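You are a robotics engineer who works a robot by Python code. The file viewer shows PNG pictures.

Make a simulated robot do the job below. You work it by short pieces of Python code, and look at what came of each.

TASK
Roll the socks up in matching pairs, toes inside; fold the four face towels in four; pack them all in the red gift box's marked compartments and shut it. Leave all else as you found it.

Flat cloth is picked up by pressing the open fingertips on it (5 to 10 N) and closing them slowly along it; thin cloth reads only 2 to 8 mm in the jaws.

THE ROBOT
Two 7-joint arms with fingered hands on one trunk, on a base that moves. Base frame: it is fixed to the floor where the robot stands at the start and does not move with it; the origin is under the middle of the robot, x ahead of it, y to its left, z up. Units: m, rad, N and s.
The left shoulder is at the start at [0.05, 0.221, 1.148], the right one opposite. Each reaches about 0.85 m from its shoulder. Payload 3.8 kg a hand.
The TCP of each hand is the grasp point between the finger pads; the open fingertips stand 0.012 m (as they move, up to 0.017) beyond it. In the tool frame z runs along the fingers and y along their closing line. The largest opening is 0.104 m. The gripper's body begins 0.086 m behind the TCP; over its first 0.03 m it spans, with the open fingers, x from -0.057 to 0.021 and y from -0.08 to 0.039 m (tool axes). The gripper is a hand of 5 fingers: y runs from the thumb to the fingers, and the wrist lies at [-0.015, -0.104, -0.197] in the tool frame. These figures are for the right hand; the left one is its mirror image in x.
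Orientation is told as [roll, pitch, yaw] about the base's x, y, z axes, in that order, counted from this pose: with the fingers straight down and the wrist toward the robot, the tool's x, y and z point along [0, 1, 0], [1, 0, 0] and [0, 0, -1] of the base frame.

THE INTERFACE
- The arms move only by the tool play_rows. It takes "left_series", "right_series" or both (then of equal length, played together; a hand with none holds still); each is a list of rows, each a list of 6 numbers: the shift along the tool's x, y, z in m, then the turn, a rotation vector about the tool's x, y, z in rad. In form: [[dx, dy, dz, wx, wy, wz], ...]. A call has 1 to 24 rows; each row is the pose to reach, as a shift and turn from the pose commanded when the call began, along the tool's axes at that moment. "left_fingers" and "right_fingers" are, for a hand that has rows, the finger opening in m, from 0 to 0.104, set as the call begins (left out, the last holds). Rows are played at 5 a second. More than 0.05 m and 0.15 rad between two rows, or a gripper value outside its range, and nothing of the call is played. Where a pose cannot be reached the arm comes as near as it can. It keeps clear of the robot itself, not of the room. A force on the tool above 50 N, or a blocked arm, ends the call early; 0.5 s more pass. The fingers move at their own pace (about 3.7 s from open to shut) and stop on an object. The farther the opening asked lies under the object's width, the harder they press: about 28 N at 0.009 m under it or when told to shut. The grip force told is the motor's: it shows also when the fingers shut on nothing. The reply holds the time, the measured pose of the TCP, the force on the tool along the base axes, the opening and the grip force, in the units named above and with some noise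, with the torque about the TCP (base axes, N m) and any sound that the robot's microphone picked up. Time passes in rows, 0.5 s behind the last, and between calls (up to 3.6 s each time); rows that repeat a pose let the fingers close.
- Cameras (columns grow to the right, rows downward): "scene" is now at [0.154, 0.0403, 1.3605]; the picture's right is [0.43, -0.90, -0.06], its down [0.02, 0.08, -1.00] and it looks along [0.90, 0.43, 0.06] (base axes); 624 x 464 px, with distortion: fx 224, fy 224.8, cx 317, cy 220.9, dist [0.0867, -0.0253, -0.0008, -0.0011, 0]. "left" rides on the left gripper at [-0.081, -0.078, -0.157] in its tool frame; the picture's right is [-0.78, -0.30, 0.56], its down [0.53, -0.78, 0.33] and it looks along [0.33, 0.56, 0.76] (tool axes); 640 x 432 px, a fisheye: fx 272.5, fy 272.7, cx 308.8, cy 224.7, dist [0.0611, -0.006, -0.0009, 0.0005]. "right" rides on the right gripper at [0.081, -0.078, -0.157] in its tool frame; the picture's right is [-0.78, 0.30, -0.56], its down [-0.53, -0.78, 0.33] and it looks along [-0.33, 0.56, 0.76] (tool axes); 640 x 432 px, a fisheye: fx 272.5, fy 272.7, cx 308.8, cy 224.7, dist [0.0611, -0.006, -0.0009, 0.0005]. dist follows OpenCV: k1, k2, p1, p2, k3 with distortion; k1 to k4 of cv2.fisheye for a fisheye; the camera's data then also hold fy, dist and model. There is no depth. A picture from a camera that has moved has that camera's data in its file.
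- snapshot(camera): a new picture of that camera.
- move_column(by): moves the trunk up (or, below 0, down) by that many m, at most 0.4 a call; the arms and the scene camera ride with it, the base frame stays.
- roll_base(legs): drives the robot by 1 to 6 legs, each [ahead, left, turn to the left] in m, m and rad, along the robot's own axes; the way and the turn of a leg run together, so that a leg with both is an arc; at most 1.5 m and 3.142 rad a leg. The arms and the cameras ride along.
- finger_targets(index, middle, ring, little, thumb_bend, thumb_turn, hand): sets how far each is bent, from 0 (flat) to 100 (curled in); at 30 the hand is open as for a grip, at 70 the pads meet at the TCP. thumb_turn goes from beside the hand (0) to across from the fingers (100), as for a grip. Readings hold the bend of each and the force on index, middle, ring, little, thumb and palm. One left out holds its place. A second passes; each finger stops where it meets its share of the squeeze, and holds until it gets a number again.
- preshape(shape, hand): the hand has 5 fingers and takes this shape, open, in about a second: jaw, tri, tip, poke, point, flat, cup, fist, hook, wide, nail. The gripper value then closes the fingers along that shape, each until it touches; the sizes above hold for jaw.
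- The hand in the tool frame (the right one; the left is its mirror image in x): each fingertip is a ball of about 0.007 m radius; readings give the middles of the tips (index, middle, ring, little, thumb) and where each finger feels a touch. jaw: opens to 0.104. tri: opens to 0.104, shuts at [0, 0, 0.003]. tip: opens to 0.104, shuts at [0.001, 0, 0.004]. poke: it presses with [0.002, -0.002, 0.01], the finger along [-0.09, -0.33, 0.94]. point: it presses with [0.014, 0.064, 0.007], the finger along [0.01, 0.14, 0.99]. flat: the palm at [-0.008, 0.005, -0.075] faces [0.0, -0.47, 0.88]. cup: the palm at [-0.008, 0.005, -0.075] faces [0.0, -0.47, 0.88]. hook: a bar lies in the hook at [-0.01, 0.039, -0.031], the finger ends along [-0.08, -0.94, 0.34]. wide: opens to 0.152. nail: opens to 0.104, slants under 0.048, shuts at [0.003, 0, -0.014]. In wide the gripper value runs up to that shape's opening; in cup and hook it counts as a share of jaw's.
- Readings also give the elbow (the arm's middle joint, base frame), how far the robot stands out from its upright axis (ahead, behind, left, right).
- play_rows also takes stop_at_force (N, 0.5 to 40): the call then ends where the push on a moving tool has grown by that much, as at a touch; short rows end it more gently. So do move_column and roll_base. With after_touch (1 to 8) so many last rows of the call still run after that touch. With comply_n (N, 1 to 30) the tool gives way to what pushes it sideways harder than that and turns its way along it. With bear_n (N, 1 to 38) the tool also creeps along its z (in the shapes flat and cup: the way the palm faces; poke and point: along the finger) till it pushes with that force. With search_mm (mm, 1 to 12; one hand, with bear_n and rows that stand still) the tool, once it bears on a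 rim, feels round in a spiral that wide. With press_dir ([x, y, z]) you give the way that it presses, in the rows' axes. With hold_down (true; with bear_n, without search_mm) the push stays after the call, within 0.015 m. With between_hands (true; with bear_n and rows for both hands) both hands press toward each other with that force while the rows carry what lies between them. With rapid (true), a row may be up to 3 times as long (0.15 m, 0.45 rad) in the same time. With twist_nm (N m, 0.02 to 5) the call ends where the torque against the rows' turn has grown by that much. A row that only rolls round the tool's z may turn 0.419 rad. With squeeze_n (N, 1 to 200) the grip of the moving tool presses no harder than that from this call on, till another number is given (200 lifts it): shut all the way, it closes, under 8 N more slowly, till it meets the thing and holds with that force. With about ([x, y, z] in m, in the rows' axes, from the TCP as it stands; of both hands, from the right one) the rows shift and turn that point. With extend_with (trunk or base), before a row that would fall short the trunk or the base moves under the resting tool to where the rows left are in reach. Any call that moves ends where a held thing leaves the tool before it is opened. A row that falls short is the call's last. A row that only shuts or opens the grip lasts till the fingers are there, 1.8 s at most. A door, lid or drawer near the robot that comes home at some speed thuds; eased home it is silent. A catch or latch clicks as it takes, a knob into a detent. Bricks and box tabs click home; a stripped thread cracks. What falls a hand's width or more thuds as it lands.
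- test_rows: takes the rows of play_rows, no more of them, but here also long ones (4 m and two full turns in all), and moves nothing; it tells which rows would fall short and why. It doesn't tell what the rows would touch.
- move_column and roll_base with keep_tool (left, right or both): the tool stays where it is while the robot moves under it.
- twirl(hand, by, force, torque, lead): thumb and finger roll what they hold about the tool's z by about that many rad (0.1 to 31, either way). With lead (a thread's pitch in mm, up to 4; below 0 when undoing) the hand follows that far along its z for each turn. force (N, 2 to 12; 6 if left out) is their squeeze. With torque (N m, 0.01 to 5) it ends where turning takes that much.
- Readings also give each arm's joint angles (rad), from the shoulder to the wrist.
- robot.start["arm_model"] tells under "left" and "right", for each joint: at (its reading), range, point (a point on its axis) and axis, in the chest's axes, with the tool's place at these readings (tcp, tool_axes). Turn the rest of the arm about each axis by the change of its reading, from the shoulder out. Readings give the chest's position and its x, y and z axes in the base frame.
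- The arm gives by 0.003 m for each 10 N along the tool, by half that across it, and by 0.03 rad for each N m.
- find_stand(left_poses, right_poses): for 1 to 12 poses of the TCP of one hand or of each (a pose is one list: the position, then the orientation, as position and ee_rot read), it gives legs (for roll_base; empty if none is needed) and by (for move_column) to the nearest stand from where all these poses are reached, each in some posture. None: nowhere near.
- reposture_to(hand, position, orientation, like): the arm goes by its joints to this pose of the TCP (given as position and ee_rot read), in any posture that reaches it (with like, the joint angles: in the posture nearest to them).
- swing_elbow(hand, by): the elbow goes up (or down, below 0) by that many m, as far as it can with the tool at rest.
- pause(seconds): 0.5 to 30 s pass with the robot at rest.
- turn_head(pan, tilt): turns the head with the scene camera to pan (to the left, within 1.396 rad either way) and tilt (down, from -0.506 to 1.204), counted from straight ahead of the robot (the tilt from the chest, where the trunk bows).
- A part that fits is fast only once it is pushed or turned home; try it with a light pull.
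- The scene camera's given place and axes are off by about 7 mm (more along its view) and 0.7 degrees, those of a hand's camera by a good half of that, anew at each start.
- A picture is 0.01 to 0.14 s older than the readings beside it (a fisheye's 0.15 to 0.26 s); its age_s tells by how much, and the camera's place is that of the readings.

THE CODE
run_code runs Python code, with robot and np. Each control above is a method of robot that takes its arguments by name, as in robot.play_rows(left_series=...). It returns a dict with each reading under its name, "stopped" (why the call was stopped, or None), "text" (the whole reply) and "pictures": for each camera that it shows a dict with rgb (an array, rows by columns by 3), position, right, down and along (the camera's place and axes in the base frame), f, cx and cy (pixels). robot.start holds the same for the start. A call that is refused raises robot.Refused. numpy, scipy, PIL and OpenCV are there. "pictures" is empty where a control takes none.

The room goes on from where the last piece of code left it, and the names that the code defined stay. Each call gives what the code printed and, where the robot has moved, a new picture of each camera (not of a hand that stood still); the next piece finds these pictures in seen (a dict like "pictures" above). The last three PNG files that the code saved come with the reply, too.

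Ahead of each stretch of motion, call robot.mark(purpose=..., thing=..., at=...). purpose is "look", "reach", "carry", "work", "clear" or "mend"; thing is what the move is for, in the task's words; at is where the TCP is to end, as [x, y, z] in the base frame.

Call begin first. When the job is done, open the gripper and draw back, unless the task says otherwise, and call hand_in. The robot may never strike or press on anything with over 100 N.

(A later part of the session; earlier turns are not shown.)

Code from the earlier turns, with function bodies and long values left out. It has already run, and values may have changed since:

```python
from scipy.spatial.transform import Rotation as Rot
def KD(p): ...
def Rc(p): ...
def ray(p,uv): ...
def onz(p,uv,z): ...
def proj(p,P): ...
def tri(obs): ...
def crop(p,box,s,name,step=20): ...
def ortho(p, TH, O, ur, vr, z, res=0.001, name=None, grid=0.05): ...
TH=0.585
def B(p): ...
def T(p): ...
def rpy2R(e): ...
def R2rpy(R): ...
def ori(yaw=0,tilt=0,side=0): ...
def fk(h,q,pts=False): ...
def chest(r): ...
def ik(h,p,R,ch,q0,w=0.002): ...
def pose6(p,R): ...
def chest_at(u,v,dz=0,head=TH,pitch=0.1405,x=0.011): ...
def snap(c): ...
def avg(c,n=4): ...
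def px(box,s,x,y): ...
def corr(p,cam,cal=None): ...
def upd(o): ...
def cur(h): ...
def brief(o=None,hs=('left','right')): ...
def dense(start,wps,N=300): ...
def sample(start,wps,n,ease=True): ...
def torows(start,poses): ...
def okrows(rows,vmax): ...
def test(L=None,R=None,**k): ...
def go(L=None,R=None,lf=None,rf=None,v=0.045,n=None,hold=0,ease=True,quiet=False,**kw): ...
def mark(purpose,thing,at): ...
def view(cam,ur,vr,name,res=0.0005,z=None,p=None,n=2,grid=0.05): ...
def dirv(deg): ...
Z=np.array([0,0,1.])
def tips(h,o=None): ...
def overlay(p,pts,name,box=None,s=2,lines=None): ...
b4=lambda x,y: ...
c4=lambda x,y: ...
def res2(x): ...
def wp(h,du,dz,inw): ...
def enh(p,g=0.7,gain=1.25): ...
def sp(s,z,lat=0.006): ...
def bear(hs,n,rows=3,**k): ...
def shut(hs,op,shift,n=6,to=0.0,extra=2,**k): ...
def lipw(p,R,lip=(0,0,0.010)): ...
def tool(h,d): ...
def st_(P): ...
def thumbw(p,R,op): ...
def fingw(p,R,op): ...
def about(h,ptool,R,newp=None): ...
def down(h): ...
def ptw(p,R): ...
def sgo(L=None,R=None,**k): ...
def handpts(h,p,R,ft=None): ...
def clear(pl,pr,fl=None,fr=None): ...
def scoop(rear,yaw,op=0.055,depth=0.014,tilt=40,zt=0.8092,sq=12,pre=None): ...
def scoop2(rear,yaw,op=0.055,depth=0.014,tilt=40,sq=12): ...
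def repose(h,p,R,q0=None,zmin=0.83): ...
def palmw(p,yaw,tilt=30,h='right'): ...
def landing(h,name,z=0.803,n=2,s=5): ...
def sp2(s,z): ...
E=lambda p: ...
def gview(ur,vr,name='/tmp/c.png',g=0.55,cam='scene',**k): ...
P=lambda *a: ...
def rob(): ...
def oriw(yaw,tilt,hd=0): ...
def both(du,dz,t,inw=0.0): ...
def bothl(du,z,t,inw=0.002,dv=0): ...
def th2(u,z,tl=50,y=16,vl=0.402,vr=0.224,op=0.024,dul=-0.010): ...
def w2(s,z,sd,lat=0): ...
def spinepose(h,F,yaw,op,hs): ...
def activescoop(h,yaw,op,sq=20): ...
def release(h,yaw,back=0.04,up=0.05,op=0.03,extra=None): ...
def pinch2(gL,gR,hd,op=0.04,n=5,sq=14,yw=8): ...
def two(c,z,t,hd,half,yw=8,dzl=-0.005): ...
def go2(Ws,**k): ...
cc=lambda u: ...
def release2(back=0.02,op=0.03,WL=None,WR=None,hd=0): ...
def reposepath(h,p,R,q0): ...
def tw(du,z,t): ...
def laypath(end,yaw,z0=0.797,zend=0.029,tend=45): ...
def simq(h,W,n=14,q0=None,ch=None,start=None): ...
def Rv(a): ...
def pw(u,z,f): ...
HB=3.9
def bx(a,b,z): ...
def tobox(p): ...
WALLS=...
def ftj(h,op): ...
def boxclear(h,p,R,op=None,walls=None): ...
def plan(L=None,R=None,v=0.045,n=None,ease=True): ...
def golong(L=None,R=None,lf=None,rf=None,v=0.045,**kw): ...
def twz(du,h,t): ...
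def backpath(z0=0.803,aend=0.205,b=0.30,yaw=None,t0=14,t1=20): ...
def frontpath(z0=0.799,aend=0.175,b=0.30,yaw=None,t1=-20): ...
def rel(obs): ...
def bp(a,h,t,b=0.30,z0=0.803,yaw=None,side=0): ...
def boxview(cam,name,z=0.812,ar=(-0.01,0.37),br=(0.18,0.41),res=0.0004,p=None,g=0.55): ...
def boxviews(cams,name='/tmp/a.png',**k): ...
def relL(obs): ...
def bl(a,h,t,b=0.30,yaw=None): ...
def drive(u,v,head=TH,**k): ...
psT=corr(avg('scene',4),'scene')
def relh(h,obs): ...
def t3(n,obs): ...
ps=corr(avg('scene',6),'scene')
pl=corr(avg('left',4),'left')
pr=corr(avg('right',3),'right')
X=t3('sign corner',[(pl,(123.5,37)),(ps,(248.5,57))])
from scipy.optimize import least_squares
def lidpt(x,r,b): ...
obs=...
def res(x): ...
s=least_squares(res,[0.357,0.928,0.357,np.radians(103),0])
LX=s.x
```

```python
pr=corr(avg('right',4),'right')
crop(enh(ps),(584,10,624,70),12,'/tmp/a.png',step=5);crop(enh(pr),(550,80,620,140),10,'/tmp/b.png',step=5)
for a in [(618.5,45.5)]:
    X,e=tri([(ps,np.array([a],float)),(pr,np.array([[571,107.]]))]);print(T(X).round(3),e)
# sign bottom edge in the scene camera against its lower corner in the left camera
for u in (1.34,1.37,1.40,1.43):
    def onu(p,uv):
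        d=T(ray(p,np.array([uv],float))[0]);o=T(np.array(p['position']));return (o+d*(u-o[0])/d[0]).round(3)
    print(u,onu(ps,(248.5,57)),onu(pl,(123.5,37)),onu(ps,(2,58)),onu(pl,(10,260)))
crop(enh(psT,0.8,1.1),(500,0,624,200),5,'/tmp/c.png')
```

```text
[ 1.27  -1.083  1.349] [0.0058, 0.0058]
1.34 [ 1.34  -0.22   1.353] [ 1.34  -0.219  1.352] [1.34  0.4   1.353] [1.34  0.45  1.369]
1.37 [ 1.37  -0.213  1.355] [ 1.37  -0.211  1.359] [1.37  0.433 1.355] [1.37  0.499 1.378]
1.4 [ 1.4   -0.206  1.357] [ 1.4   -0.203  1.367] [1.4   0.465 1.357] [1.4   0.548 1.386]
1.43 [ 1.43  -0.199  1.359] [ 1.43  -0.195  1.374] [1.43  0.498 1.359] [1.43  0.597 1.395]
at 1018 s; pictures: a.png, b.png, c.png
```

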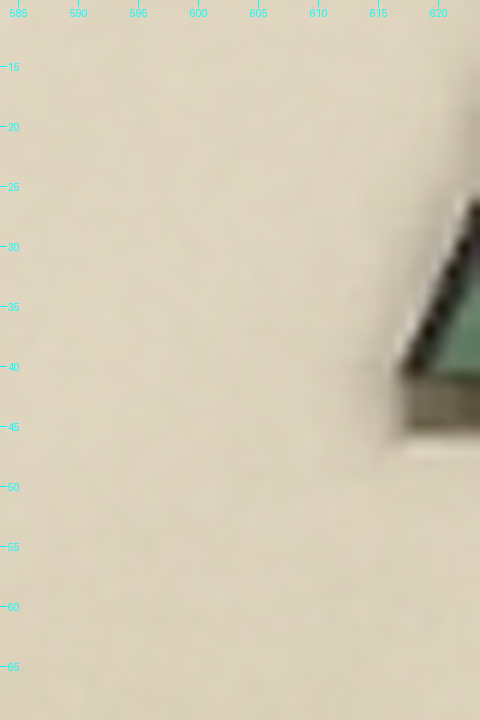

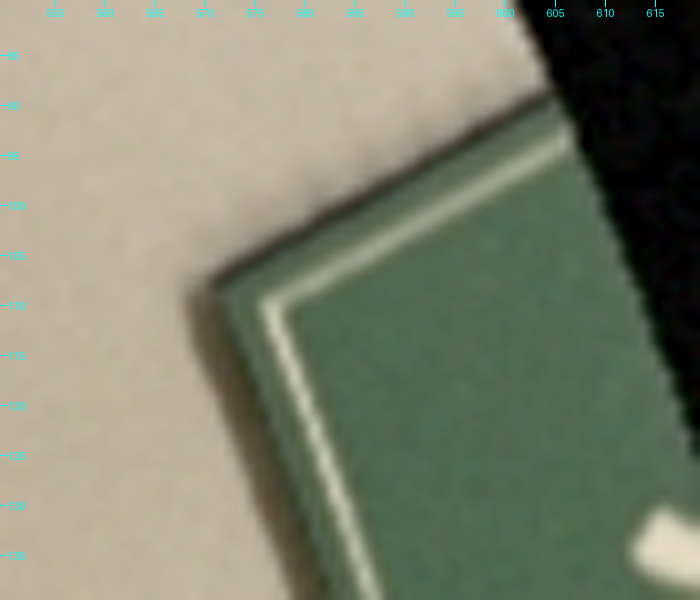

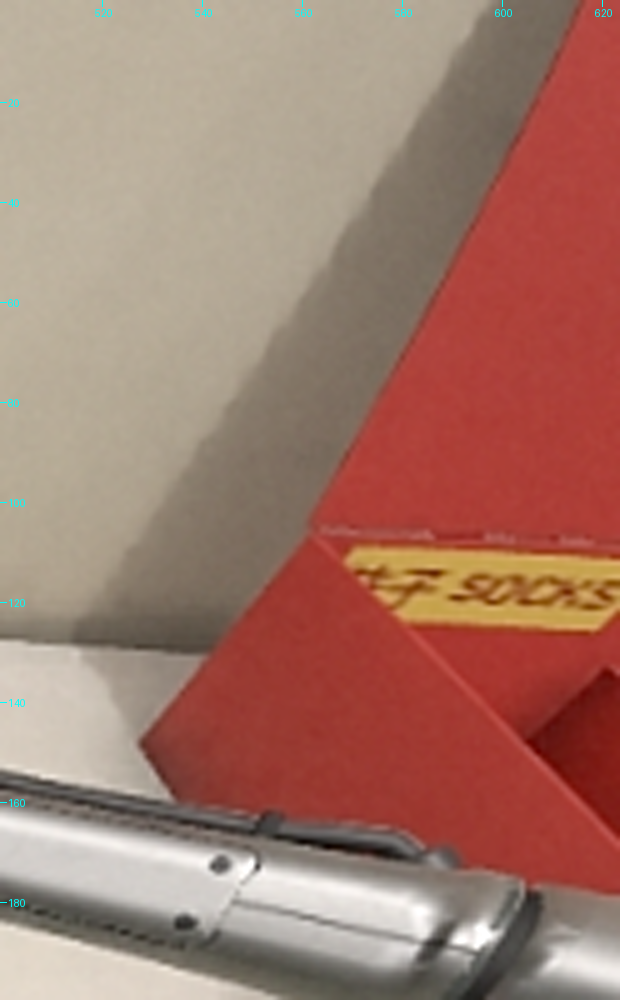

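```python
HA,HZ=0.3565,0.926
def lidax(phi):
    f=np.radians(phi);A=dirv(HB);return -A*np.cos(f)+Z*np.sin(f),dirv(HB-90),A*np.sin(f)+Z*np.cos(f)
def lidp(phi,r,b,n=0):
    r_,b_,n_=lidax(phi);return bx(HA,0,HZ)+r_*r+b_*b+n_*n
def tolid(p,phi):
    d=np.atleast_2d(p)-bx(HA,0,HZ);return np.c_[[d@x for x in lidax(phi)]].T
def cage(phi,r,b,lean,n=0,roll=0):
    r_,b_,n_=lidax(phi+roll);l=np.radians(lean);z=np.cos(l)*b_+np.sin(l)*n_;y=np.cos(l)*n_-np.sin(l)*b_
    return lidp(phi,r,b,n),np.array([B(np.cross(y,z)),B(y),B(z)]).T
def lidclear(h,w,phi,op):
    A,r_=handpts(h,*w,ftj(h,op));Q=tolid(A,phi);d=np.linalg.norm(np.maximum(0,np.maximum(np.array([0,0,-0.002])-Q,Q-np.array([0.357,0.402,0.002]))),axis=1)-r_
    return round(float(d.min()),3),int(d.argmin()//6),'wall',round(float((A[:,0]+r_).max()),3)
print(ftj('left',0.05).round(3))
for r in (0.22,0.26):
  for lean,roll in ((30,0),(40,0),(40,-20)):
    W=[cage(104,r,-0.06,lean,-0.03,roll),cage(104,r,-0.03,lean,0,roll),cage(104,r,0.028,lean,0,roll)]
    q=simq('left',W,10);print(r,lean,roll,q[-1].round(2),q[:,-1].max().round(4),lidclear('left',W[-1],104,0.05),lidclear('left',W[1],104,0.05))
```

```text
[[-0.006  0.032  0.004]
 [ 0.011  0.032  0.004]
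 [ 0.028  0.032  0.   ]
 [ 0.043  0.032 -0.012]
 [-0.    -0.032  0.003]]
0.22 30 0 [ 1.59  0.62 -1.24  0.85  1.47 -0.37  1.52  0.  ] 0.0001 (0.01, 12, 'wall', 1.333) (0.016, 14, 'wall', 1.329)
0.22 40 0 [ 1.55  0.63 -1.18  1.    0.76 -0.49  2.18  0.  ] 0.0 (0.005, 12, 'wall', 1.33) (0.011, 14, 'wall', 1.326)
0.22 40 -20 [ 1.18  0.44 -0.54  0.99  0.18 -0.2   2.06  0.  ] 0.0001 (0.006, 3, 'wall', 1.331) (0.01, 14, 'wall', 1.327)
0.26 30 0 [ 1.66  0.55 -1.18  0.71  1.53 -0.45  1.39  0.  ] 0.0001 (0.01, 12, 'wall', 1.343) (0.016, 14, 'wall', 1.339)
0.26 40 0 [ 1.65  0.58 -1.2   0.89  0.9  -0.51  2.04  0.  ] 0.0 (0.005, 12, 'wall', 1.34) (0.011, 14, 'wall', 1.336)
0.26 40 -20 [ 1.3   0.45 -0.62  0.92  0.3  -0.22  2.01  0.  ] 0.0001 (0.006, 3, 'wall', 1.34) (0.01, 14, 'wall', 1.336)
at 1018 s; pictures: none, as the robot has not moved
```

```python
ARC=[cage(*a) for a in [(95,0.25,0.028,29),(82,0.255,0.028,24),(68,0.26,0.028,15),(54,0.265,0.028,4),(40,0.27,0.028,-8),(27,0.275,0.028,-18),(15,0.28,0.028,-25)]]
Win=[cage(104,0.24,-0.075,28,-0.06),cage(104,0.25,-0.035,30,-0.002)]
q=simq('left',Win+[cage(104,0.25,0.028,30)]+ARC,30);print(q.round(2)[::2]);print(np.abs(np.diff(q[:,:7],axis=0)).max(axis=1).round(2))
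print([boxclear('left',*w,0.02,WALLS[:5])[0] for w in ARC])
print([lidclear('left',w,104,0.055)[0] for w in sample(cur('left'),Win,10)])
```

```text
[[ 1.84  1.17 -1.3   2.15  1.14 -1.34  1.1   0.  ]
 [ 1.81  1.33 -1.26  2.05  1.28 -1.14  1.08  0.  ]
 [ 1.77  1.38 -1.25  1.9   1.4  -0.97  1.1   0.  ]
 [ 1.72  1.34 -1.25  1.73  1.5  -0.82  1.15  0.  ]
 [ 1.67  1.24 -1.25  1.54  1.58 -0.68  1.22  0.  ]
 [ 1.62  1.11 -1.23  1.32  1.66 -0.55  1.3   0.  ]
 [ 1.6   0.89 -1.19  1.02  1.75 -0.47  1.27  0.  ]
 [ 1.67  0.61 -1.25  0.74  1.67 -0.42  1.32  0.  ]
 [ 1.51  0.77 -1.15  1.13  1.13 -0.26  1.79  0.  ]
 [ 1.27  0.91 -0.98  1.39  0.95 -0.05  1.8   0.  ]
 [ 1.26  1.04 -1.11  1.49  0.84  0.29  1.85  0.  ]
 [ 1.24  1.1  -1.2   1.49  0.68  0.59  1.87  0.  ]
 [ 1.23  1.13 -1.25  1.46  0.52  0.83  1.83  0.  ]
 [ 1.21  1.14 -1.28  1.44  0.37  1.01  1.72  0.  ]
 [ 1.18  1.15 -1.31  1.43  0.24  1.13  1.54  0.  ]]
[0.1  0.09 0.09 0.08 0.09 0.09 0.09 0.1  0.1  0.11 0.13 0.18 0.29 0.17 0.14 0.44 0.16 0.12 0.17 0.17 0.15 0.14 0.13 0.11 0.11 0.08 0.07 0.1  0.11]
[0.193, 0.195, 0.174, 0.156, 0.131, 0.091, 0.043]
[0.254, 0.246, 0.228, 0.202, 0.173, 0.14, 0.108, 0.082, 0.043, 0.021]
at 1018 s; pictures: none, as the robot has not moved
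```

```python
THING='the red gift box lid'
t=robot.test_rows(left_series=torows(cur('left'),sample(cur('left'),Win+[cage(104,0.25,0.028,30)]+ARC,24,False)))['text'];print(t[:400])
assert 'every row is in reach' in t
mark('reach',THING,cage(104,0.25,0.028,30)[0])
o=sgo(L=Win,lf=0.055,v=0.035)
pl=corr(avg('left',4),'left');ps=corr(avg('scene',4),'scene')
E=np.array([lidp(ph,r,0) for ph in (104,) for r in (0.0,0.15,0.2,0.25,0.3,0.356)])
overlay(enh(pl),np.vstack([E,tips('left')]),'/tmp/a.png',(120,60,560,400),3)
overlay(enh(ps),np.vstack([E,tips('left')]),'/tmp/b.png',(170,70,330,230),6)
```

```text
every row is in reach
left fingertips at the last pose, as now bent (base frame): [[0.95, 0.323, 1.016], [0.962, 0.335, 1.013], [0.974, 0.347, 1.01], [0.98, 0.365, 1.012], [0.934, 0.337, 0.978]]
t 1021.5 stopped: None
  left [ 1.2943 -0.1572  1.1711] yaw 34 z [ 0.54 -0.83 -0.12] F [-0.4  0.3 -0.5] open 0.053 grip 0.1 ff [0.1, 0.1, 0.0, 0.0, 0.1, 0.1] q [ 1.64  0.65 -1.16  0.71  1.75 -0.48  1.16]
   > left joints allow a turn about the tool's z of: [0.175, -0.349]
at 1021 s; pictures: scene, left, a.png, b.png
```

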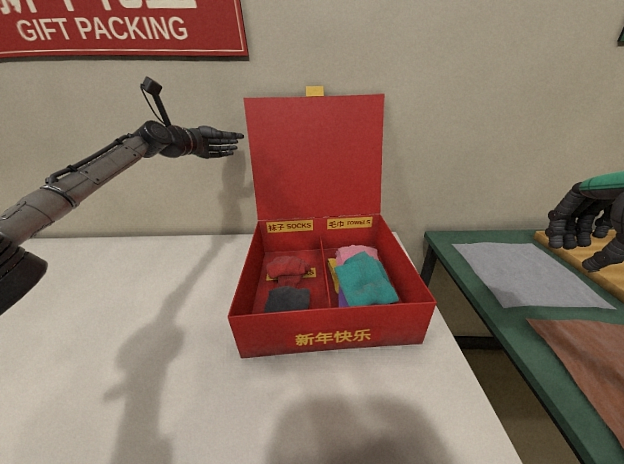

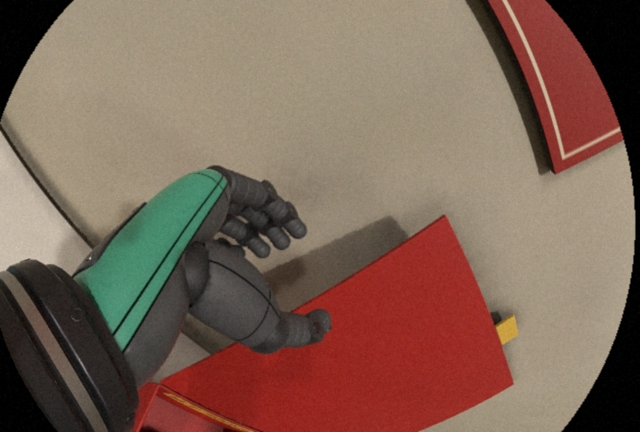

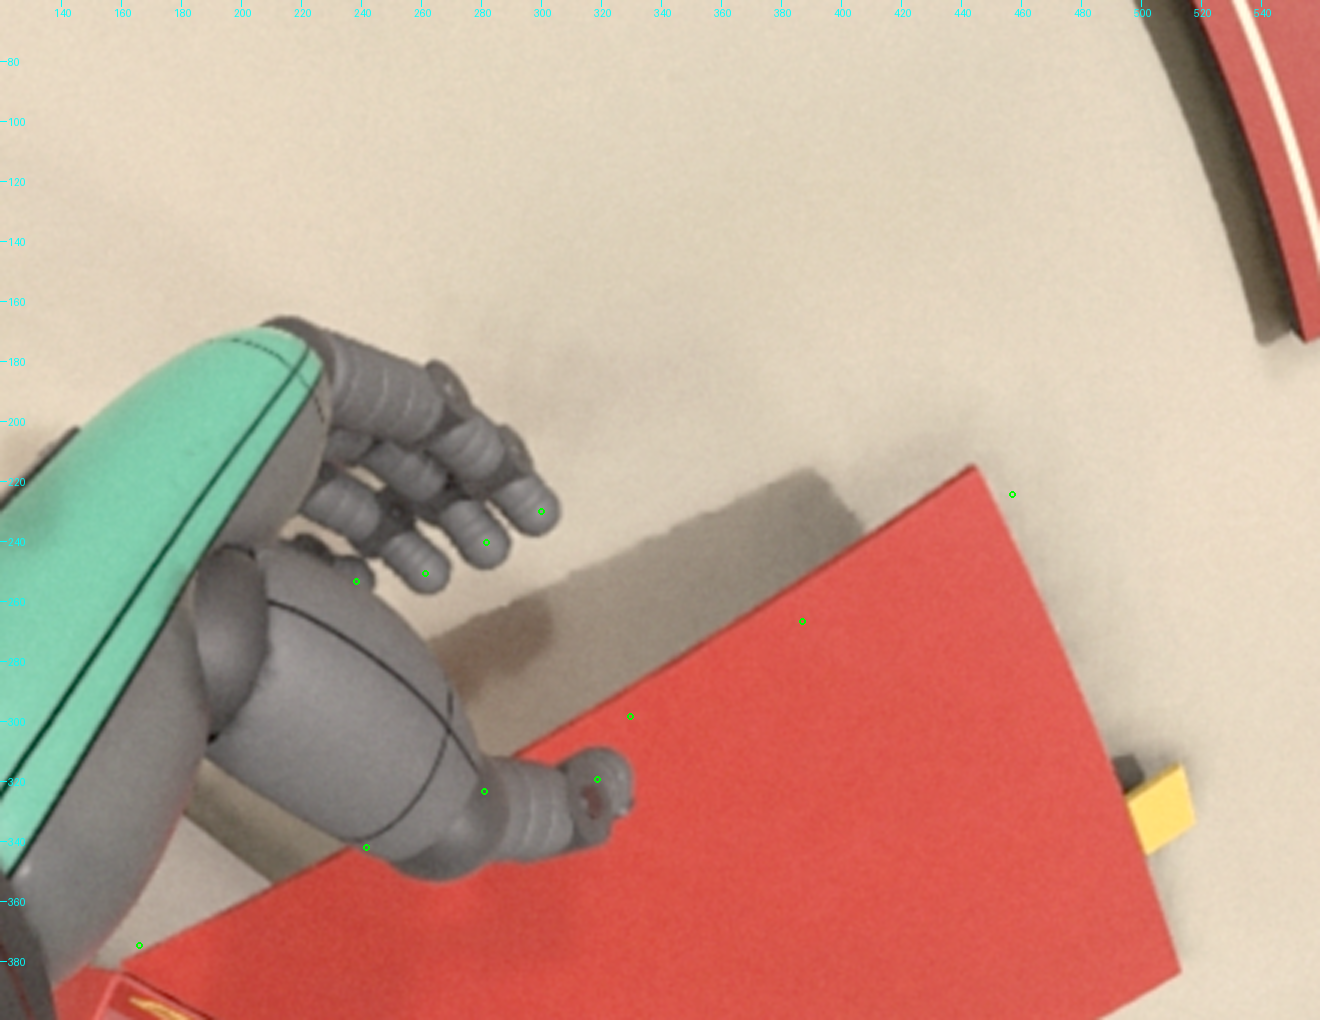

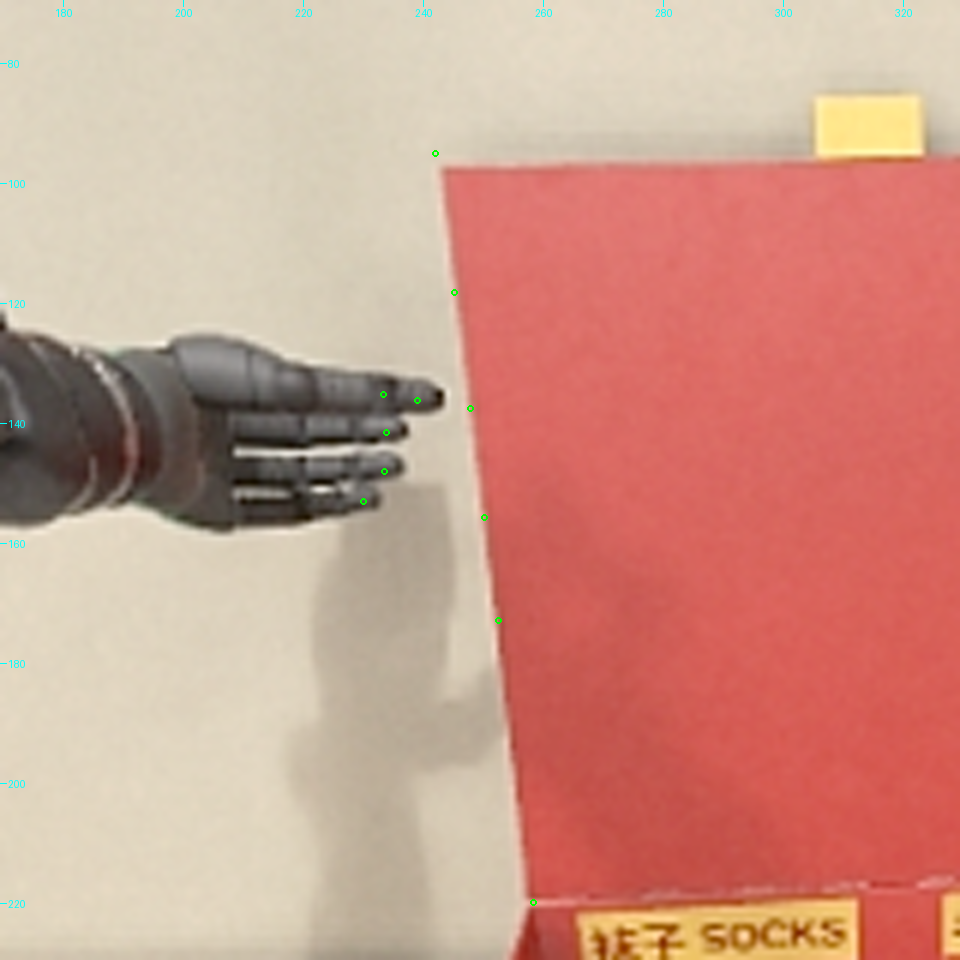

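```python
t3('TL',[(pl,(444,215)),(ps,(243.3,97.5))]);t3('TR',[(pl,(513,383)),(ps,(383.7,93.3))])
X=t3('tab top L',[(pl,(513,314.5)),(ps,(305.5,85.3))]);print(X.round(3))
X=t3('sign',[(pl,(554,174)),(ps,(248.5,57))]);print(X.round(3))
obs=[(ps,(243.3,97.5),1,0),(ps,(383.7,93.3),1,0.402),(ps,(257.5,220),0,0),(ps,(380,213.5),0,0.402),(pl,(444,215),1,0),(pl,(513,383),1,0.402),(pl,(160,383),0,0)]
s=least_squares(res,[0.357,0.928,0.357,np.radians(103),0]);print(s.x.round(4),np.degrees(s.x[3]),np.round(s.fun,1))
```

```text
TL [ 0.457 -0.001  1.265] [0.0003, 0.0003]
TR [0.461 0.401 1.262] [0.0042, 0.0042]
tab top L [0.466 0.175 1.289] [0.0028, 0.0028]
[ 1.36  -0.363  1.289]
sign [0.479 0.027 1.356] [0.0012, 0.0012]
[ 1.363 -0.214  1.356]
[ 0.3467  0.9323  0.3488  1.8908 -0.0019] 108.3369893639687 [-0.2  0.8  0.   1.4 -0.4 -0.2 -0.4 -0.1 -2.1 -0.1  3.3  1.6  3.1 -2.2  2.1  2. ]
at 1021 s; pictures: none, as the robot has not moved
```

```python
HA,HZ=0.354,0.927
W=[cage(106.5,0.245,-0.01,31),cage(106.5,0.24,0.028,31)];print([lidclear('left',w,107,0.055) for w in W])
o=sgo(L=W,v=0.02,quiet=True);print(o['left_contact_force'])
W=[cage(100,0.243,0.028,30),cage(91,0.248,0.028,28),cage(80,0.255,0.028,23)]
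mark('work',THING,W[-1][0])
o=sgo(L=W,lf=0.022,v=0.012);print(o['text'][o['text'].find('left_touch'):][:200] if 'left_touch' in o['text'] else '')
pl=corr(avg('left',2),'left');ps=corr(avg('scene',2),'scene')
K=np.array([bx(0,0,0.928),bx(0,0.402,0.928)]+[lidp(80,0.354,b) for b in (0,0.402)])
overlay(enh(ps),K,'/tmp/b.png',(170,40,470,370),3)
```

```text
[(0.017, 14, 'wall', 1.346), (0.01, 12, 'wall', 1.347)]
[-0.5, 0.2, -0.3]
t 1025.5 stopped: None
  left [ 1.1943 -0.225   1.1783] yaw 27 z [ 0.45 -0.89  0.06] F [-0.5 -0.  -0.5] open 0.0212 grip 0.0 ff [0.0, 0.0, 0.1, 0.0, 0.3, 0.1] q [ 1.27  0.93 -0.98  1.42  0.71 -0.04  2.04]
   > left_touch: [-, -, -, -, [0.0006, -0.0129, 0.0057]]
   > left joints allow a turn about the tool's z of: [1.222, -0.349]
left_touch: [-, -, -, -, [0.0006, -0.0129, 0.0057]]
left_joint angles: [1.269, 0.927, -0.977, 1.417, 0.714, -0.044, 2.037]
left_elbow: [0.5811, 0.4201, 1.0831]
right_position: [1.1259, -0.1451, 1.0995
at 1026 s; pictures: scene, left, b.png
```

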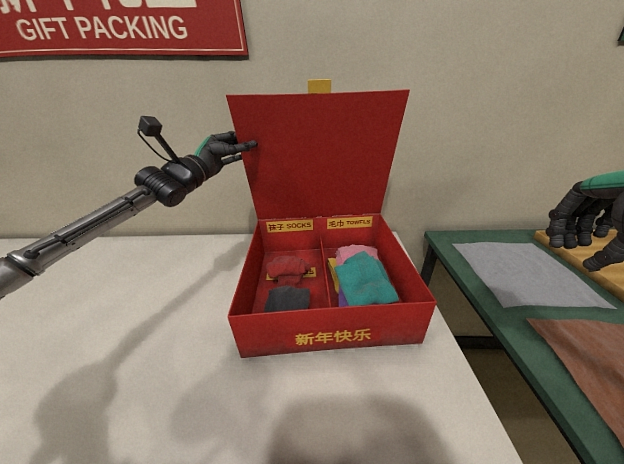

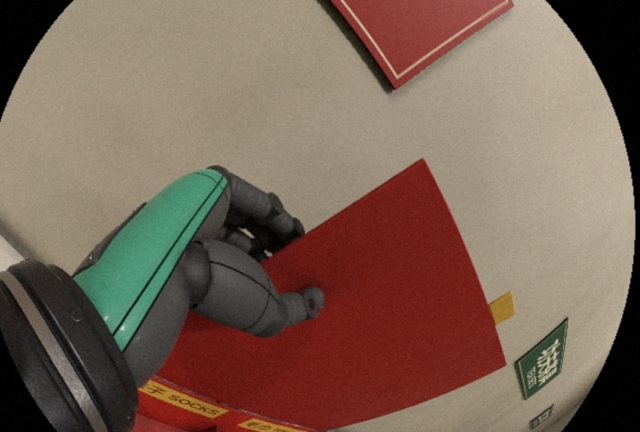

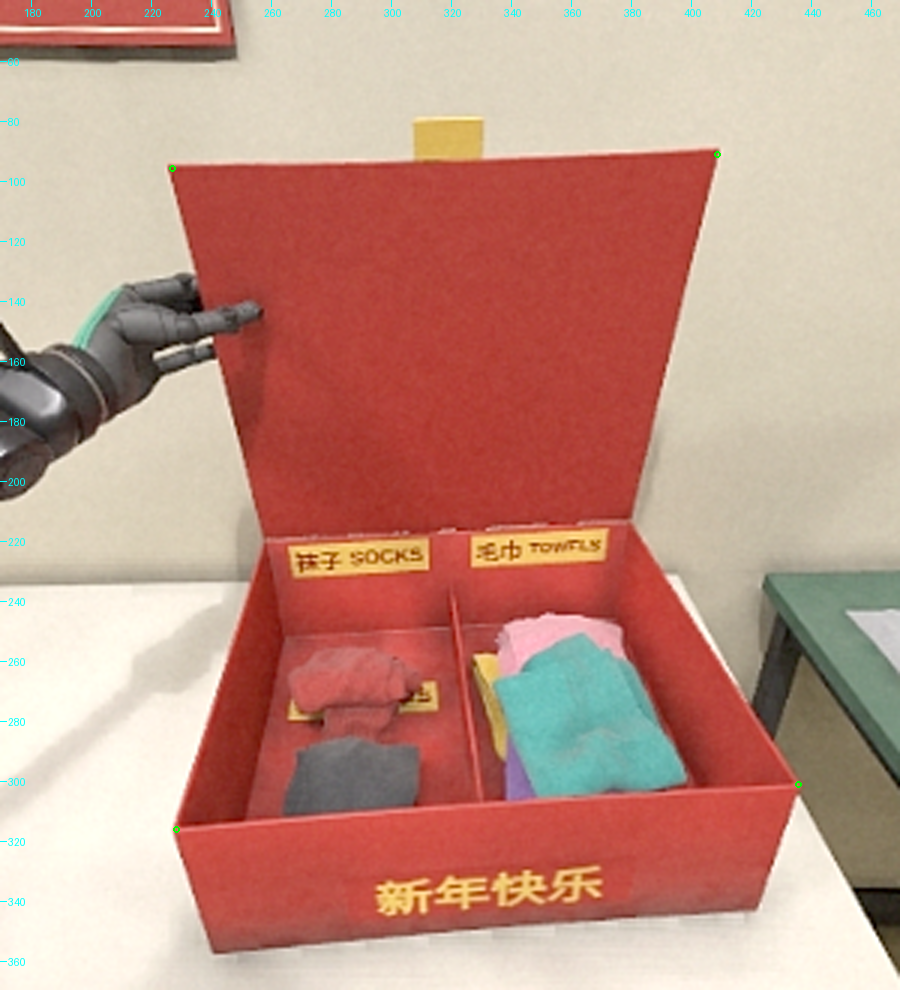

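```python
def thumbat(p,R,op=0.045): return (np.array(p)-T(R@np.array([0,-(op/2+0.007),0.003])),R)
for yaw,tilt in [(30,62),(45,55),(20,55),(55,60)]:
    R=ori(yaw,tilt)
    W=[thumbat(lidp(13,0.43,0.23,-0.02),R),thumbat(lidp(13,0.36,0.2,-0.015),R),thumbat(lidp(6,0.367,0.2,-0.01),R),thumbat(lidp(0,0.372,0.2,-0.012),R),thumbat(lidp(0,0.40,0.21,-0.014),R)]
    q=simq('right',W,24);print(yaw,tilt,q[[14,18,23]].round(2),q[:,-1].max().round(4),np.abs(np.diff(q[:,:7],axis=0)).max().round(2),[boxclear('right',*w,0.045,WALLS[:5])[0] for w in W]);test(R=W)
```

```text
30 62 [[ 1.64  1.2  -2.07  2.46 -1.06 -0.84  2.25  0.05]
 [ 1.69  0.91 -2.03  2.39 -0.76 -1.02  2.05  0.  ]
 [ 1.5   0.89 -2.18  2.33 -1.08 -1.14  2.13  0.  ]] 0.0691 0.65 [0.091, 0.053, 0.018, 0.007, 0.029]
18 rows: right hand would fall short: row 5, 6, 7, 8, 9, 10, 11, 12, 13, 14, 15, 16, 17, 18 (row 5: joint 4 at its end (1 is at the shoulder); short by 0.031 m and 0.122 rad; another posture of the arm reaches the last pose; with extend_with the robot looks for a place from which the rows are in reach)
right fingertips at the last pose, as now bent (base frame): [[0.954, 0.135, 0.958], [0.969, 0.127, 0.958], [0.983, 0.117, 0.961], [0.991, 0.101, 0.969], [0.95, 0.112, 0.919]]
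45 55 [[ 1.28  1.37 -1.44  2.46 -0.64 -0.22  2.01  0.03]
 [ 1.35  1.07 -1.56  2.32 -0.67 -0.41  1.92  0.  ]
 [ 1.04  1.11 -1.55  2.3  -1.19 -0.45  2.18  0.  ]] 0.0414 0.51 [0.091, 0.053, 0.018, 0.007, 0.024]
18 rows: right hand would fall short: row 5, 6, 7, 8, 9, 10, 11, 12, 13, 14, 15, 16, 17, 18 (row 5: joint 4 at its end (1 is at the shoulder); short by 0.011 m and 0.035 rad; another posture of the arm reaches the last pose; with extend_with the robot looks for a place from which the rows are in reach)
right fingertips at the last pose, as now bent (base frame): [[0.948, 0.141, 0.955], [0.965, 0.137, 0.955], [0.981, 0.131, 0.958], [0.993, 0.119, 0.967], [0.949, 0.113, 0.918]]
20 55 [[ 1.78  0.82 -2.22  2.46 -0.71 -1.36  2.04  0.06]
 [ 1.93  0.69 -2.16  2.4  -0.38 -1.3   2.02  0.  ]
 [ 1.74  0.66 -2.34  2.4  -0.68 -1.47  2.08  0.  ]] 0.0759 0.59 [0.091, 0.053, 0.018, 0.007, 0.023]
16 rows: right hand would fall short: row 4, 5, 6, 7, 8, 9, 10, 11, 12, 13, 14, 15, 16 (row 4: joint 4 at its end (1 is at the shoulder); short by 0.018 m and 0.052 rad; another posture of the arm reaches the last pose; with extend_with the robot looks for a place from which the rows are in reach)
right fingertips at the last pose, as now bent (base frame): [[0.961, 0.138, 0.955], [0.975, 0.128, 0.955], [0.987, 0.115, 0.958], [0.993, 0.099, 0.967], [0.95, 0.113, 0.918]]
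55 60 [[ 0.38  1.33 -0.53  2.46  0.38 -0.01  0.9   0.01]
 [ 0.7   1.02 -0.9   2.26  0.26  0.03  0.8   0.  ]
 [ 0.39  0.97 -0.82  2.18  0.2   0.19  0.62  0.  ]] 0.0299 1.1 [0.091, 0.053, 0.018, 0.007, 0.027]
20 rows: right hand would fall short: row 6, 7, 8, 9, 10, 11, 12, 13, 14, 15 (row 6: joint 4 at its end (1 is at the shoulder); short by 0.013 m and 0.052 rad; another posture of the arm reaches the last pose; with extend_with the robot looks for a place from which the rows are in reach)
right fingertips at the last pose, as now bent (base frame): [[0.943, 0.136, 0.957], [0.96, 0.136, 0.957], [0.977, 0.133, 0.96], [0.991, 0.122, 0.968], [0.948, 0.113, 0.919]]
at 1026 s; pictures: scene
```

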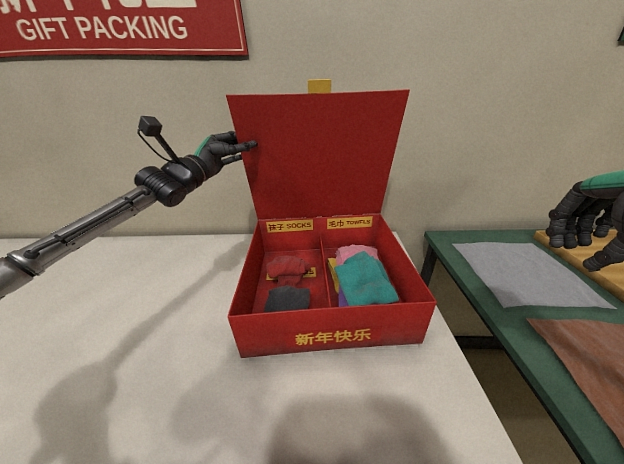

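```python
for yaw,tilt,side in [(75,50,0),(85,50,0),(85,42,0),(95,45,0),(70,40,0)]:
    R=ori(yaw,tilt,side)
    W=[(P(0.85,-0.64,1.08),ori(50,15)),thumbat(lidp(13,0.395,0.28,-0.025),R),thumbat(lidp(13,0.368,0.208,-0.015),R),thumbat(lidp(6,0.369,0.208,-0.01),R),thumbat(lidp(0,0.372,0.208,-0.012),R),thumbat(lidp(0,0.385,0.27,-0.014),R)]
    q=simq('right',W,30);print(yaw,tilt,'\n',q[[16,20,24,29]].round(2),q[:,-1].max().round(4),np.abs(np.diff(q[:,:7],axis=0)).max().round(2),[boxclear('right',*w,0.045,WALLS[:5])[0] for w in W[1:]],[lidclear('right',w,f,0.045)[:2] for w,f in zip(W[1:],(15,15,6,0,0))])
    rows=torows(cur('right'),sample(cur('right'),W,24,False));print(robot.test_rows(right_series=rows)['text'][:160])
```

```text
75 50 
 [[ 2.09  1.5  -1.95  2.16  2.55 -0.63 -1.03  0.  ]
 [ 1.09  1.26 -1.13  2.05  2.81 -0.62 -1.5   0.  ]
 [ 1.18  0.98 -1.22  1.97  2.69 -0.47 -1.43  0.  ]
 [ 0.88  1.09 -1.09  1.91  2.81 -0.65 -1.74  0.  ]] 0.0001 0.4 [0.061, 0.056, 0.019, 0.007, 0.02] [(0.009, 9), (0.009, 6), (0.003, 14), (0.007, 14), (0.019, 6)]
every row is in reach
right fingertips at the last pose, as now bent (base frame): [[0.98, 0.101, 0.952], [0.996, 0.107, 0.952], [1.013, 0.11, 0.955], [1.029, 0
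85 50 
 [[ 2.05  1.45 -1.93  2.09  2.66 -0.72 -1.15  0.  ]
 [ 1.19  1.2  -1.19  1.94  2.81 -0.82 -1.5   0.  ]
 [ 1.21  0.9  -1.21  1.83  2.71 -0.72 -1.45  0.  ]
 [ 0.99  1.01 -1.16  1.77  2.79 -0.87 -1.71  0.  ]] 0.0001 0.41 [0.061, 0.056, 0.019, 0.007, 0.02] [(0.012, 9), (0.008, 6), (0.003, 14), (0.007, 14), (0.019, 14)]
every row is in reach
right fingertips at the last pose, as now bent (base frame): [[0.975, 0.098, 0.952], [0.99, 0.106, 0.952], [1.006, 0.112, 0.955], [1.023, 
85 42 
 [[ 2.07  1.43 -1.91  2.1   2.54 -0.74 -1.02  0.  ]
 [ 1.56  1.19 -1.55  1.95  2.81 -0.77 -1.46  0.  ]
 [ 1.52  0.91 -1.52  1.85  2.77 -0.65 -1.42  0.  ]
 [ 1.3   1.04 -1.48  1.82  2.81 -0.78 -1.67  0.  ]] 0.0 0.19 [0.061, 0.056, 0.019, 0.007, 0.016] [(0.007, 9), (0.003, 6), (0.003, 14), (0.007, 14), (0.015, 6)]
every row is in reach
right fingertips at the last pose, as now bent (base frame): [[0.973, 0.103, 0.947], [0.988, 0.111, 0.947], [1.004, 0.117, 0.95], [1.019, 
95 45 
 [[ 2.03  1.39 -1.89  2.03  2.67 -0.83 -1.17  0.  ]
 [ 1.45  1.14 -1.43  1.84  2.81 -0.97 -1.48  0.  ]
 [ 1.42  0.82 -1.39  1.69  2.77 -0.91 -1.47  0.  ]
 [ 1.24  0.94 -1.39  1.65  2.8  -1.03 -1.69  0.  ]] 0.0 0.2 [0.061, 0.056, 0.019, 0.006, 0.016] [(0.013, 12), (0.001, 13), (0.002, 14), (0.003, 13), (0.014, 13)]
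every row is in reach
right fingertips at the last pose, as now bent (base frame): [[0.969, 0.097, 0.949], [0.982, 0.107, 0.949], [0.997, 0.116, 0.952], [1.012,
70 40 
 [[ 2.13  1.49 -1.93  2.19  2.33 -0.65 -0.77  0.  ]
 [ 1.69  1.24 -1.72  2.11  2.81 -0.44 -1.41  0.  ]
 [ 1.69  0.99 -1.75  2.05  2.79 -0.26 -1.37  0.  ]
 [ 1.34  1.16 -1.56  2.02  2.81 -0.41 -1.62  0.  ]] 0.0 0.18 [0.061, 0.056, 0.019, 0.007, 0.011] [(0.001, 9), (0.002, 3), (0.003, 14), (0.007, 14), (0.011, 6)]
every row is in reach
right fingertips at the last pose, as now bent (base frame): [[0.981, 0.109, 0.945], [0.998, 0.113, 0.945], [1.015, 0.115, 0.949], [1.03,
at 1026 s; pictures: scene
```

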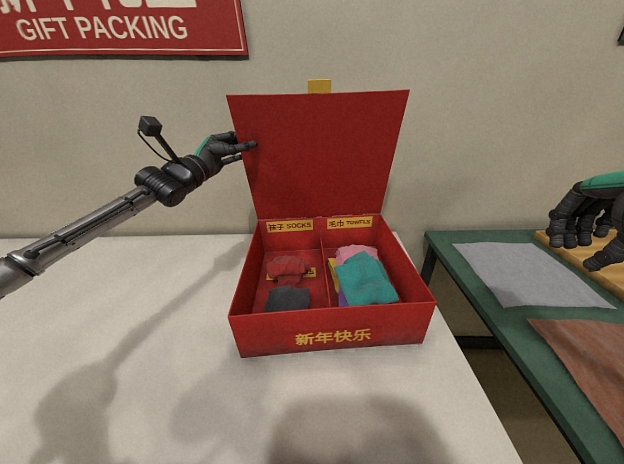

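```python
RT=ori(82,52);OP=0.06
WR=[(P(0.83,-0.66,1.08),ori(48,15)),thumbat(lidp(13,0.435,0.27,-0.02),RT,OP)]
WL=ARC[2:]
WL=[cage(*a) for a in [(68,0.26,0.028,15),(54,0.265,0.028,4),(40,0.27,0.028,-8),(27,0.275,0.028,-18),(15,0.28,0.028,-25)]]
a=sample(cur('left'),WL,16);b=sample(cur('right'),WR,16)
ph=[np.degrees(np.arctan2(x[0][2]-HZ,HA-tobox(x[0])[0,0])) for x in a];print([lidclear('right',y,f,OP)[0] for y,f in zip(b,ph)])
q=simq('right',WR,16);print(np.abs(np.diff(q[:,:7],axis=0)).max().round(2),q[-1].round(2))
assert min(lidclear('right',y,f,OP)[0] for y,f in zip(b,ph))>0.015
mark('work',THING,WL[-1][0])
o=sgo(L=WL,R=WR,rf=OP,v=0.022)
pr=corr(avg('right',3),'right');ps=corr(avg('scene',3),'scene')
K=np.array([lidp(14,r,b) for r in (0.354,0.38) for b in (0.175,0.225)])
overlay(enh(pr),np.vstack([K,tips('right')]),'/tmp/a.png',(220,130,460,370),4)
overlay(enh(ps),K,'/tmp/b.png',(170,170,470,370),4)
```

```text
[2.599, 2.236, 1.804, 1.413, 1.076, 0.795, 0.566, 0.392, 0.316, 0.33, 0.306, 0.266, 0.24, 0.198, 0.097, 0.063]
1.73 [-0.34 -0.34 -2.41  0.2  -1.94 -0.21  2.3   1.91]
Traceback (most recent call last):
  File "code342", line 11, in <module>
    o=sgo(L=WL,R=WR,rf=OP,v=0.022)
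  File "code48", line 3, in sgo
    rows=plan(L,R,k.get('v',0.045));n=len(next(iter(rows.values())));idx=np.unique(np.linspace(0,n-1,min(n,24)).round().astype(int))
  File "code262", line 10, in plan
    raise RuntimeError('no plan under 90 rows')
RuntimeError: no plan under 90 rows
at 1026 s; pictures: none, as the robot has not moved
```

```python
RT=Rot.from_euler('z',TH).as_matrix()
assert np.allclose(cur('left')[0],[1.1943,-0.225,1.1783],atol=0.002) and np.allclose(cur('right')[0],[0.8583,-0.7429,1.0999],atol=0.002)
Rtab=ori(82,52);OPt=0.06
WR=[(P(0.83,-0.66,1.08),ori(48,15)),thumbat(lidp(13,0.435,0.27,-0.02),Rtab,OPt)]
WL=[cage(*a) for a in [(68,0.26,0.028,15),(54,0.265,0.028,4),(40,0.27,0.028,-8),(27,0.275,0.028,-18),(15,0.28,0.028,-25)]]
sa=sample(cur('left'),WL,16);sb=sample(cur('right'),WR,16)
ph=[np.degrees(np.arctan2(x[0][2]-HZ,HA-tobox(x[0])[0,0])) for x in sa];cl=[lidclear('right',y,f,OPt)[0] for y,f in zip(sb,ph)];print(cl)
q=simq('right',WR,16);print(np.abs(np.diff(q[:,:7],axis=0)).max().round(2),q[-1].round(2))
assert 0.015<min(cl)<0.2 and q[:,-1].max()<0.003
mark('work',THING,WL[-1][0])
o=sgo(L=WL,R=WR,rf=OPt,v=0.022)
pr=corr(avg('right',3),'right');ps=corr(avg('scene',3),'scene')
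K=np.array([lidp(14,r,b) for r in (0.354,0.38) for b in (0.175,0.225)])
overlay(enh(pr),np.vstack([K,tips('right')]),'/tmp/a.png',(220,130,460,370),4)
overlay(enh(ps),K,'/tmp/b.png',(170,170,470,370),4)
```

```text
[0.324, 0.308, 0.286, 0.258, 0.225, 0.192, 0.161, 0.131, 0.106, 0.086, 0.072, 0.06, 0.047, 0.043, 0.049, 0.052]
0.86 [ 0.94  1.21 -0.95  2.09  2.81 -0.73 -1.51  0.  ]
t 1031.9 stopped: None
  left [ 0.9681 -0.2423  0.9983] yaw -57 z [-0.05 -0.91 -0.41] F [ 0.5  0.6 -2.3] open 0.0216 grip 0.0 ff [0.0, 0.0, 0.0, 0.0, 1.9, 0.0] q [ 0.96  1.12 -1.05  1.44  0.04  1.16  1.51]
  right [ 0.8301 -0.4745  1.0362] yaw 82 z [ 0.1   0.78 -0.61] F [ 0.4 -0.9  0.8] open 0.0588 grip 0.1 ff [0.0, 0.0, 0.0, 0.0, 0.0, 0.0] q [ 0.99  1.22 -1.02  2.09  2.85 -0.73 -1.54]
   > left_touch: [-, -, -, -, [-0.0014, -0.0209, -0.0226]]
   > left joints allow a turn about the tool's z of: [4.712, -1.047]
   > right joints allow a turn about the tool's z of: [0.698, -2.618]
at 1032 s; pictures: scene, right, left, a.png, b.png
```

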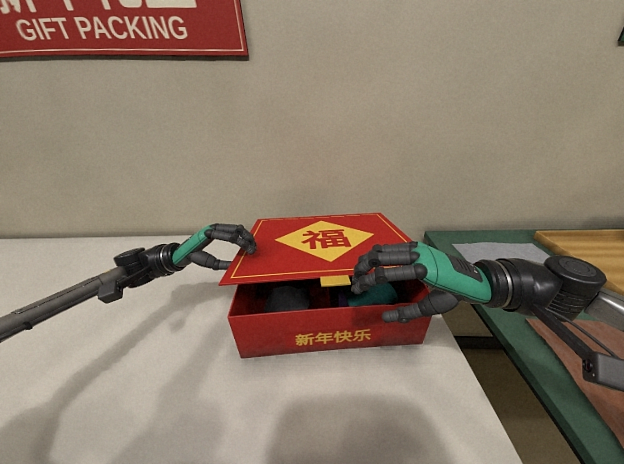

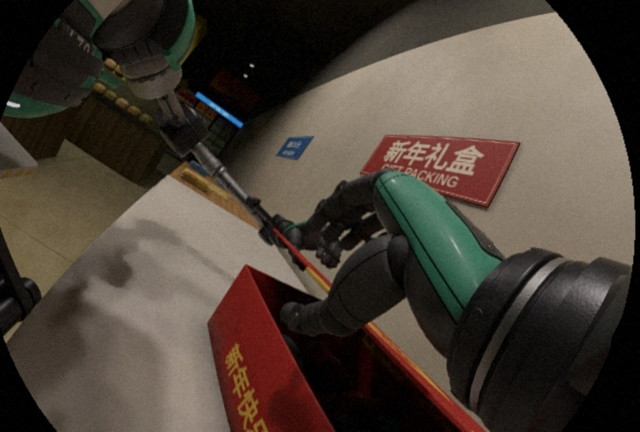

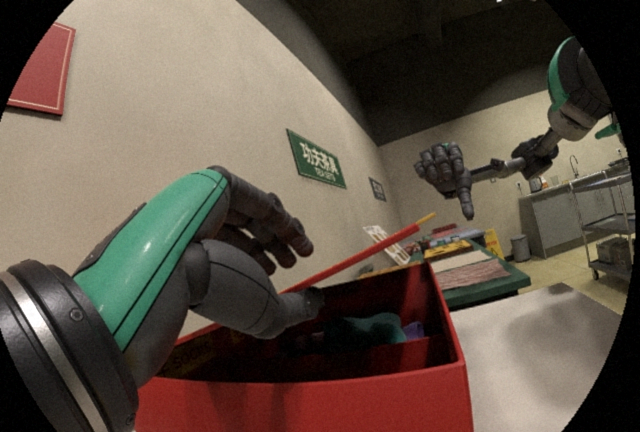

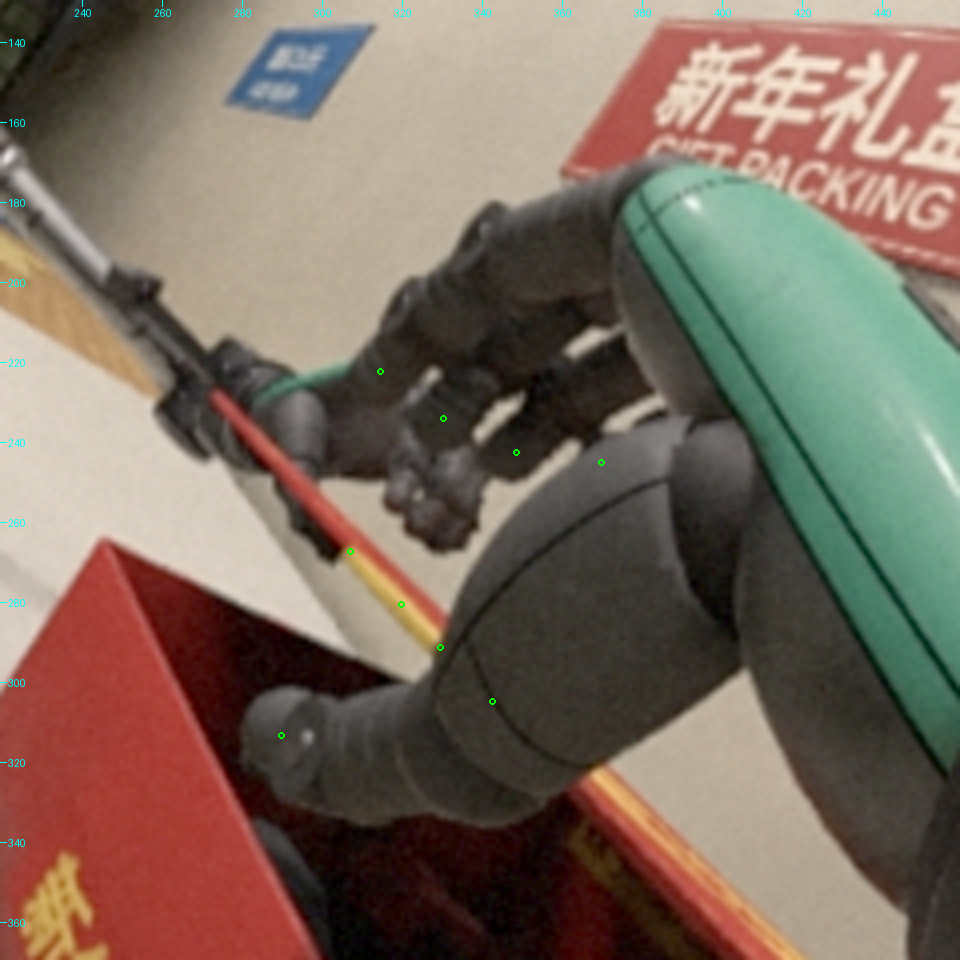

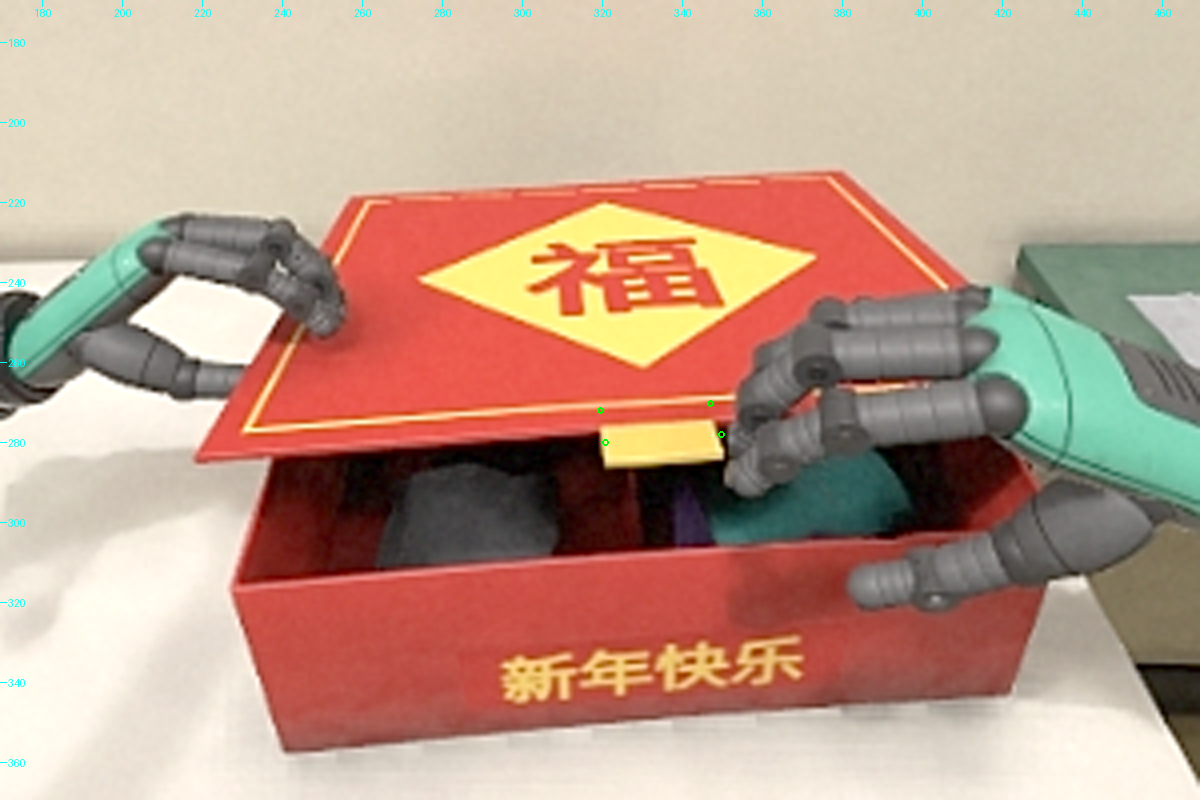

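```python
from PIL import Image
for c in ['scene','left','right']:
    r=robot.snapshot(camera=c)
    Image.fromarray(r['pictures'][c]['rgb']).save(f'/tmp/s_{c}.png')
print(r['text'])
```

```text
taken
at 1032 s; pictures: s_scene.png, s_left.png, s_right.png
```

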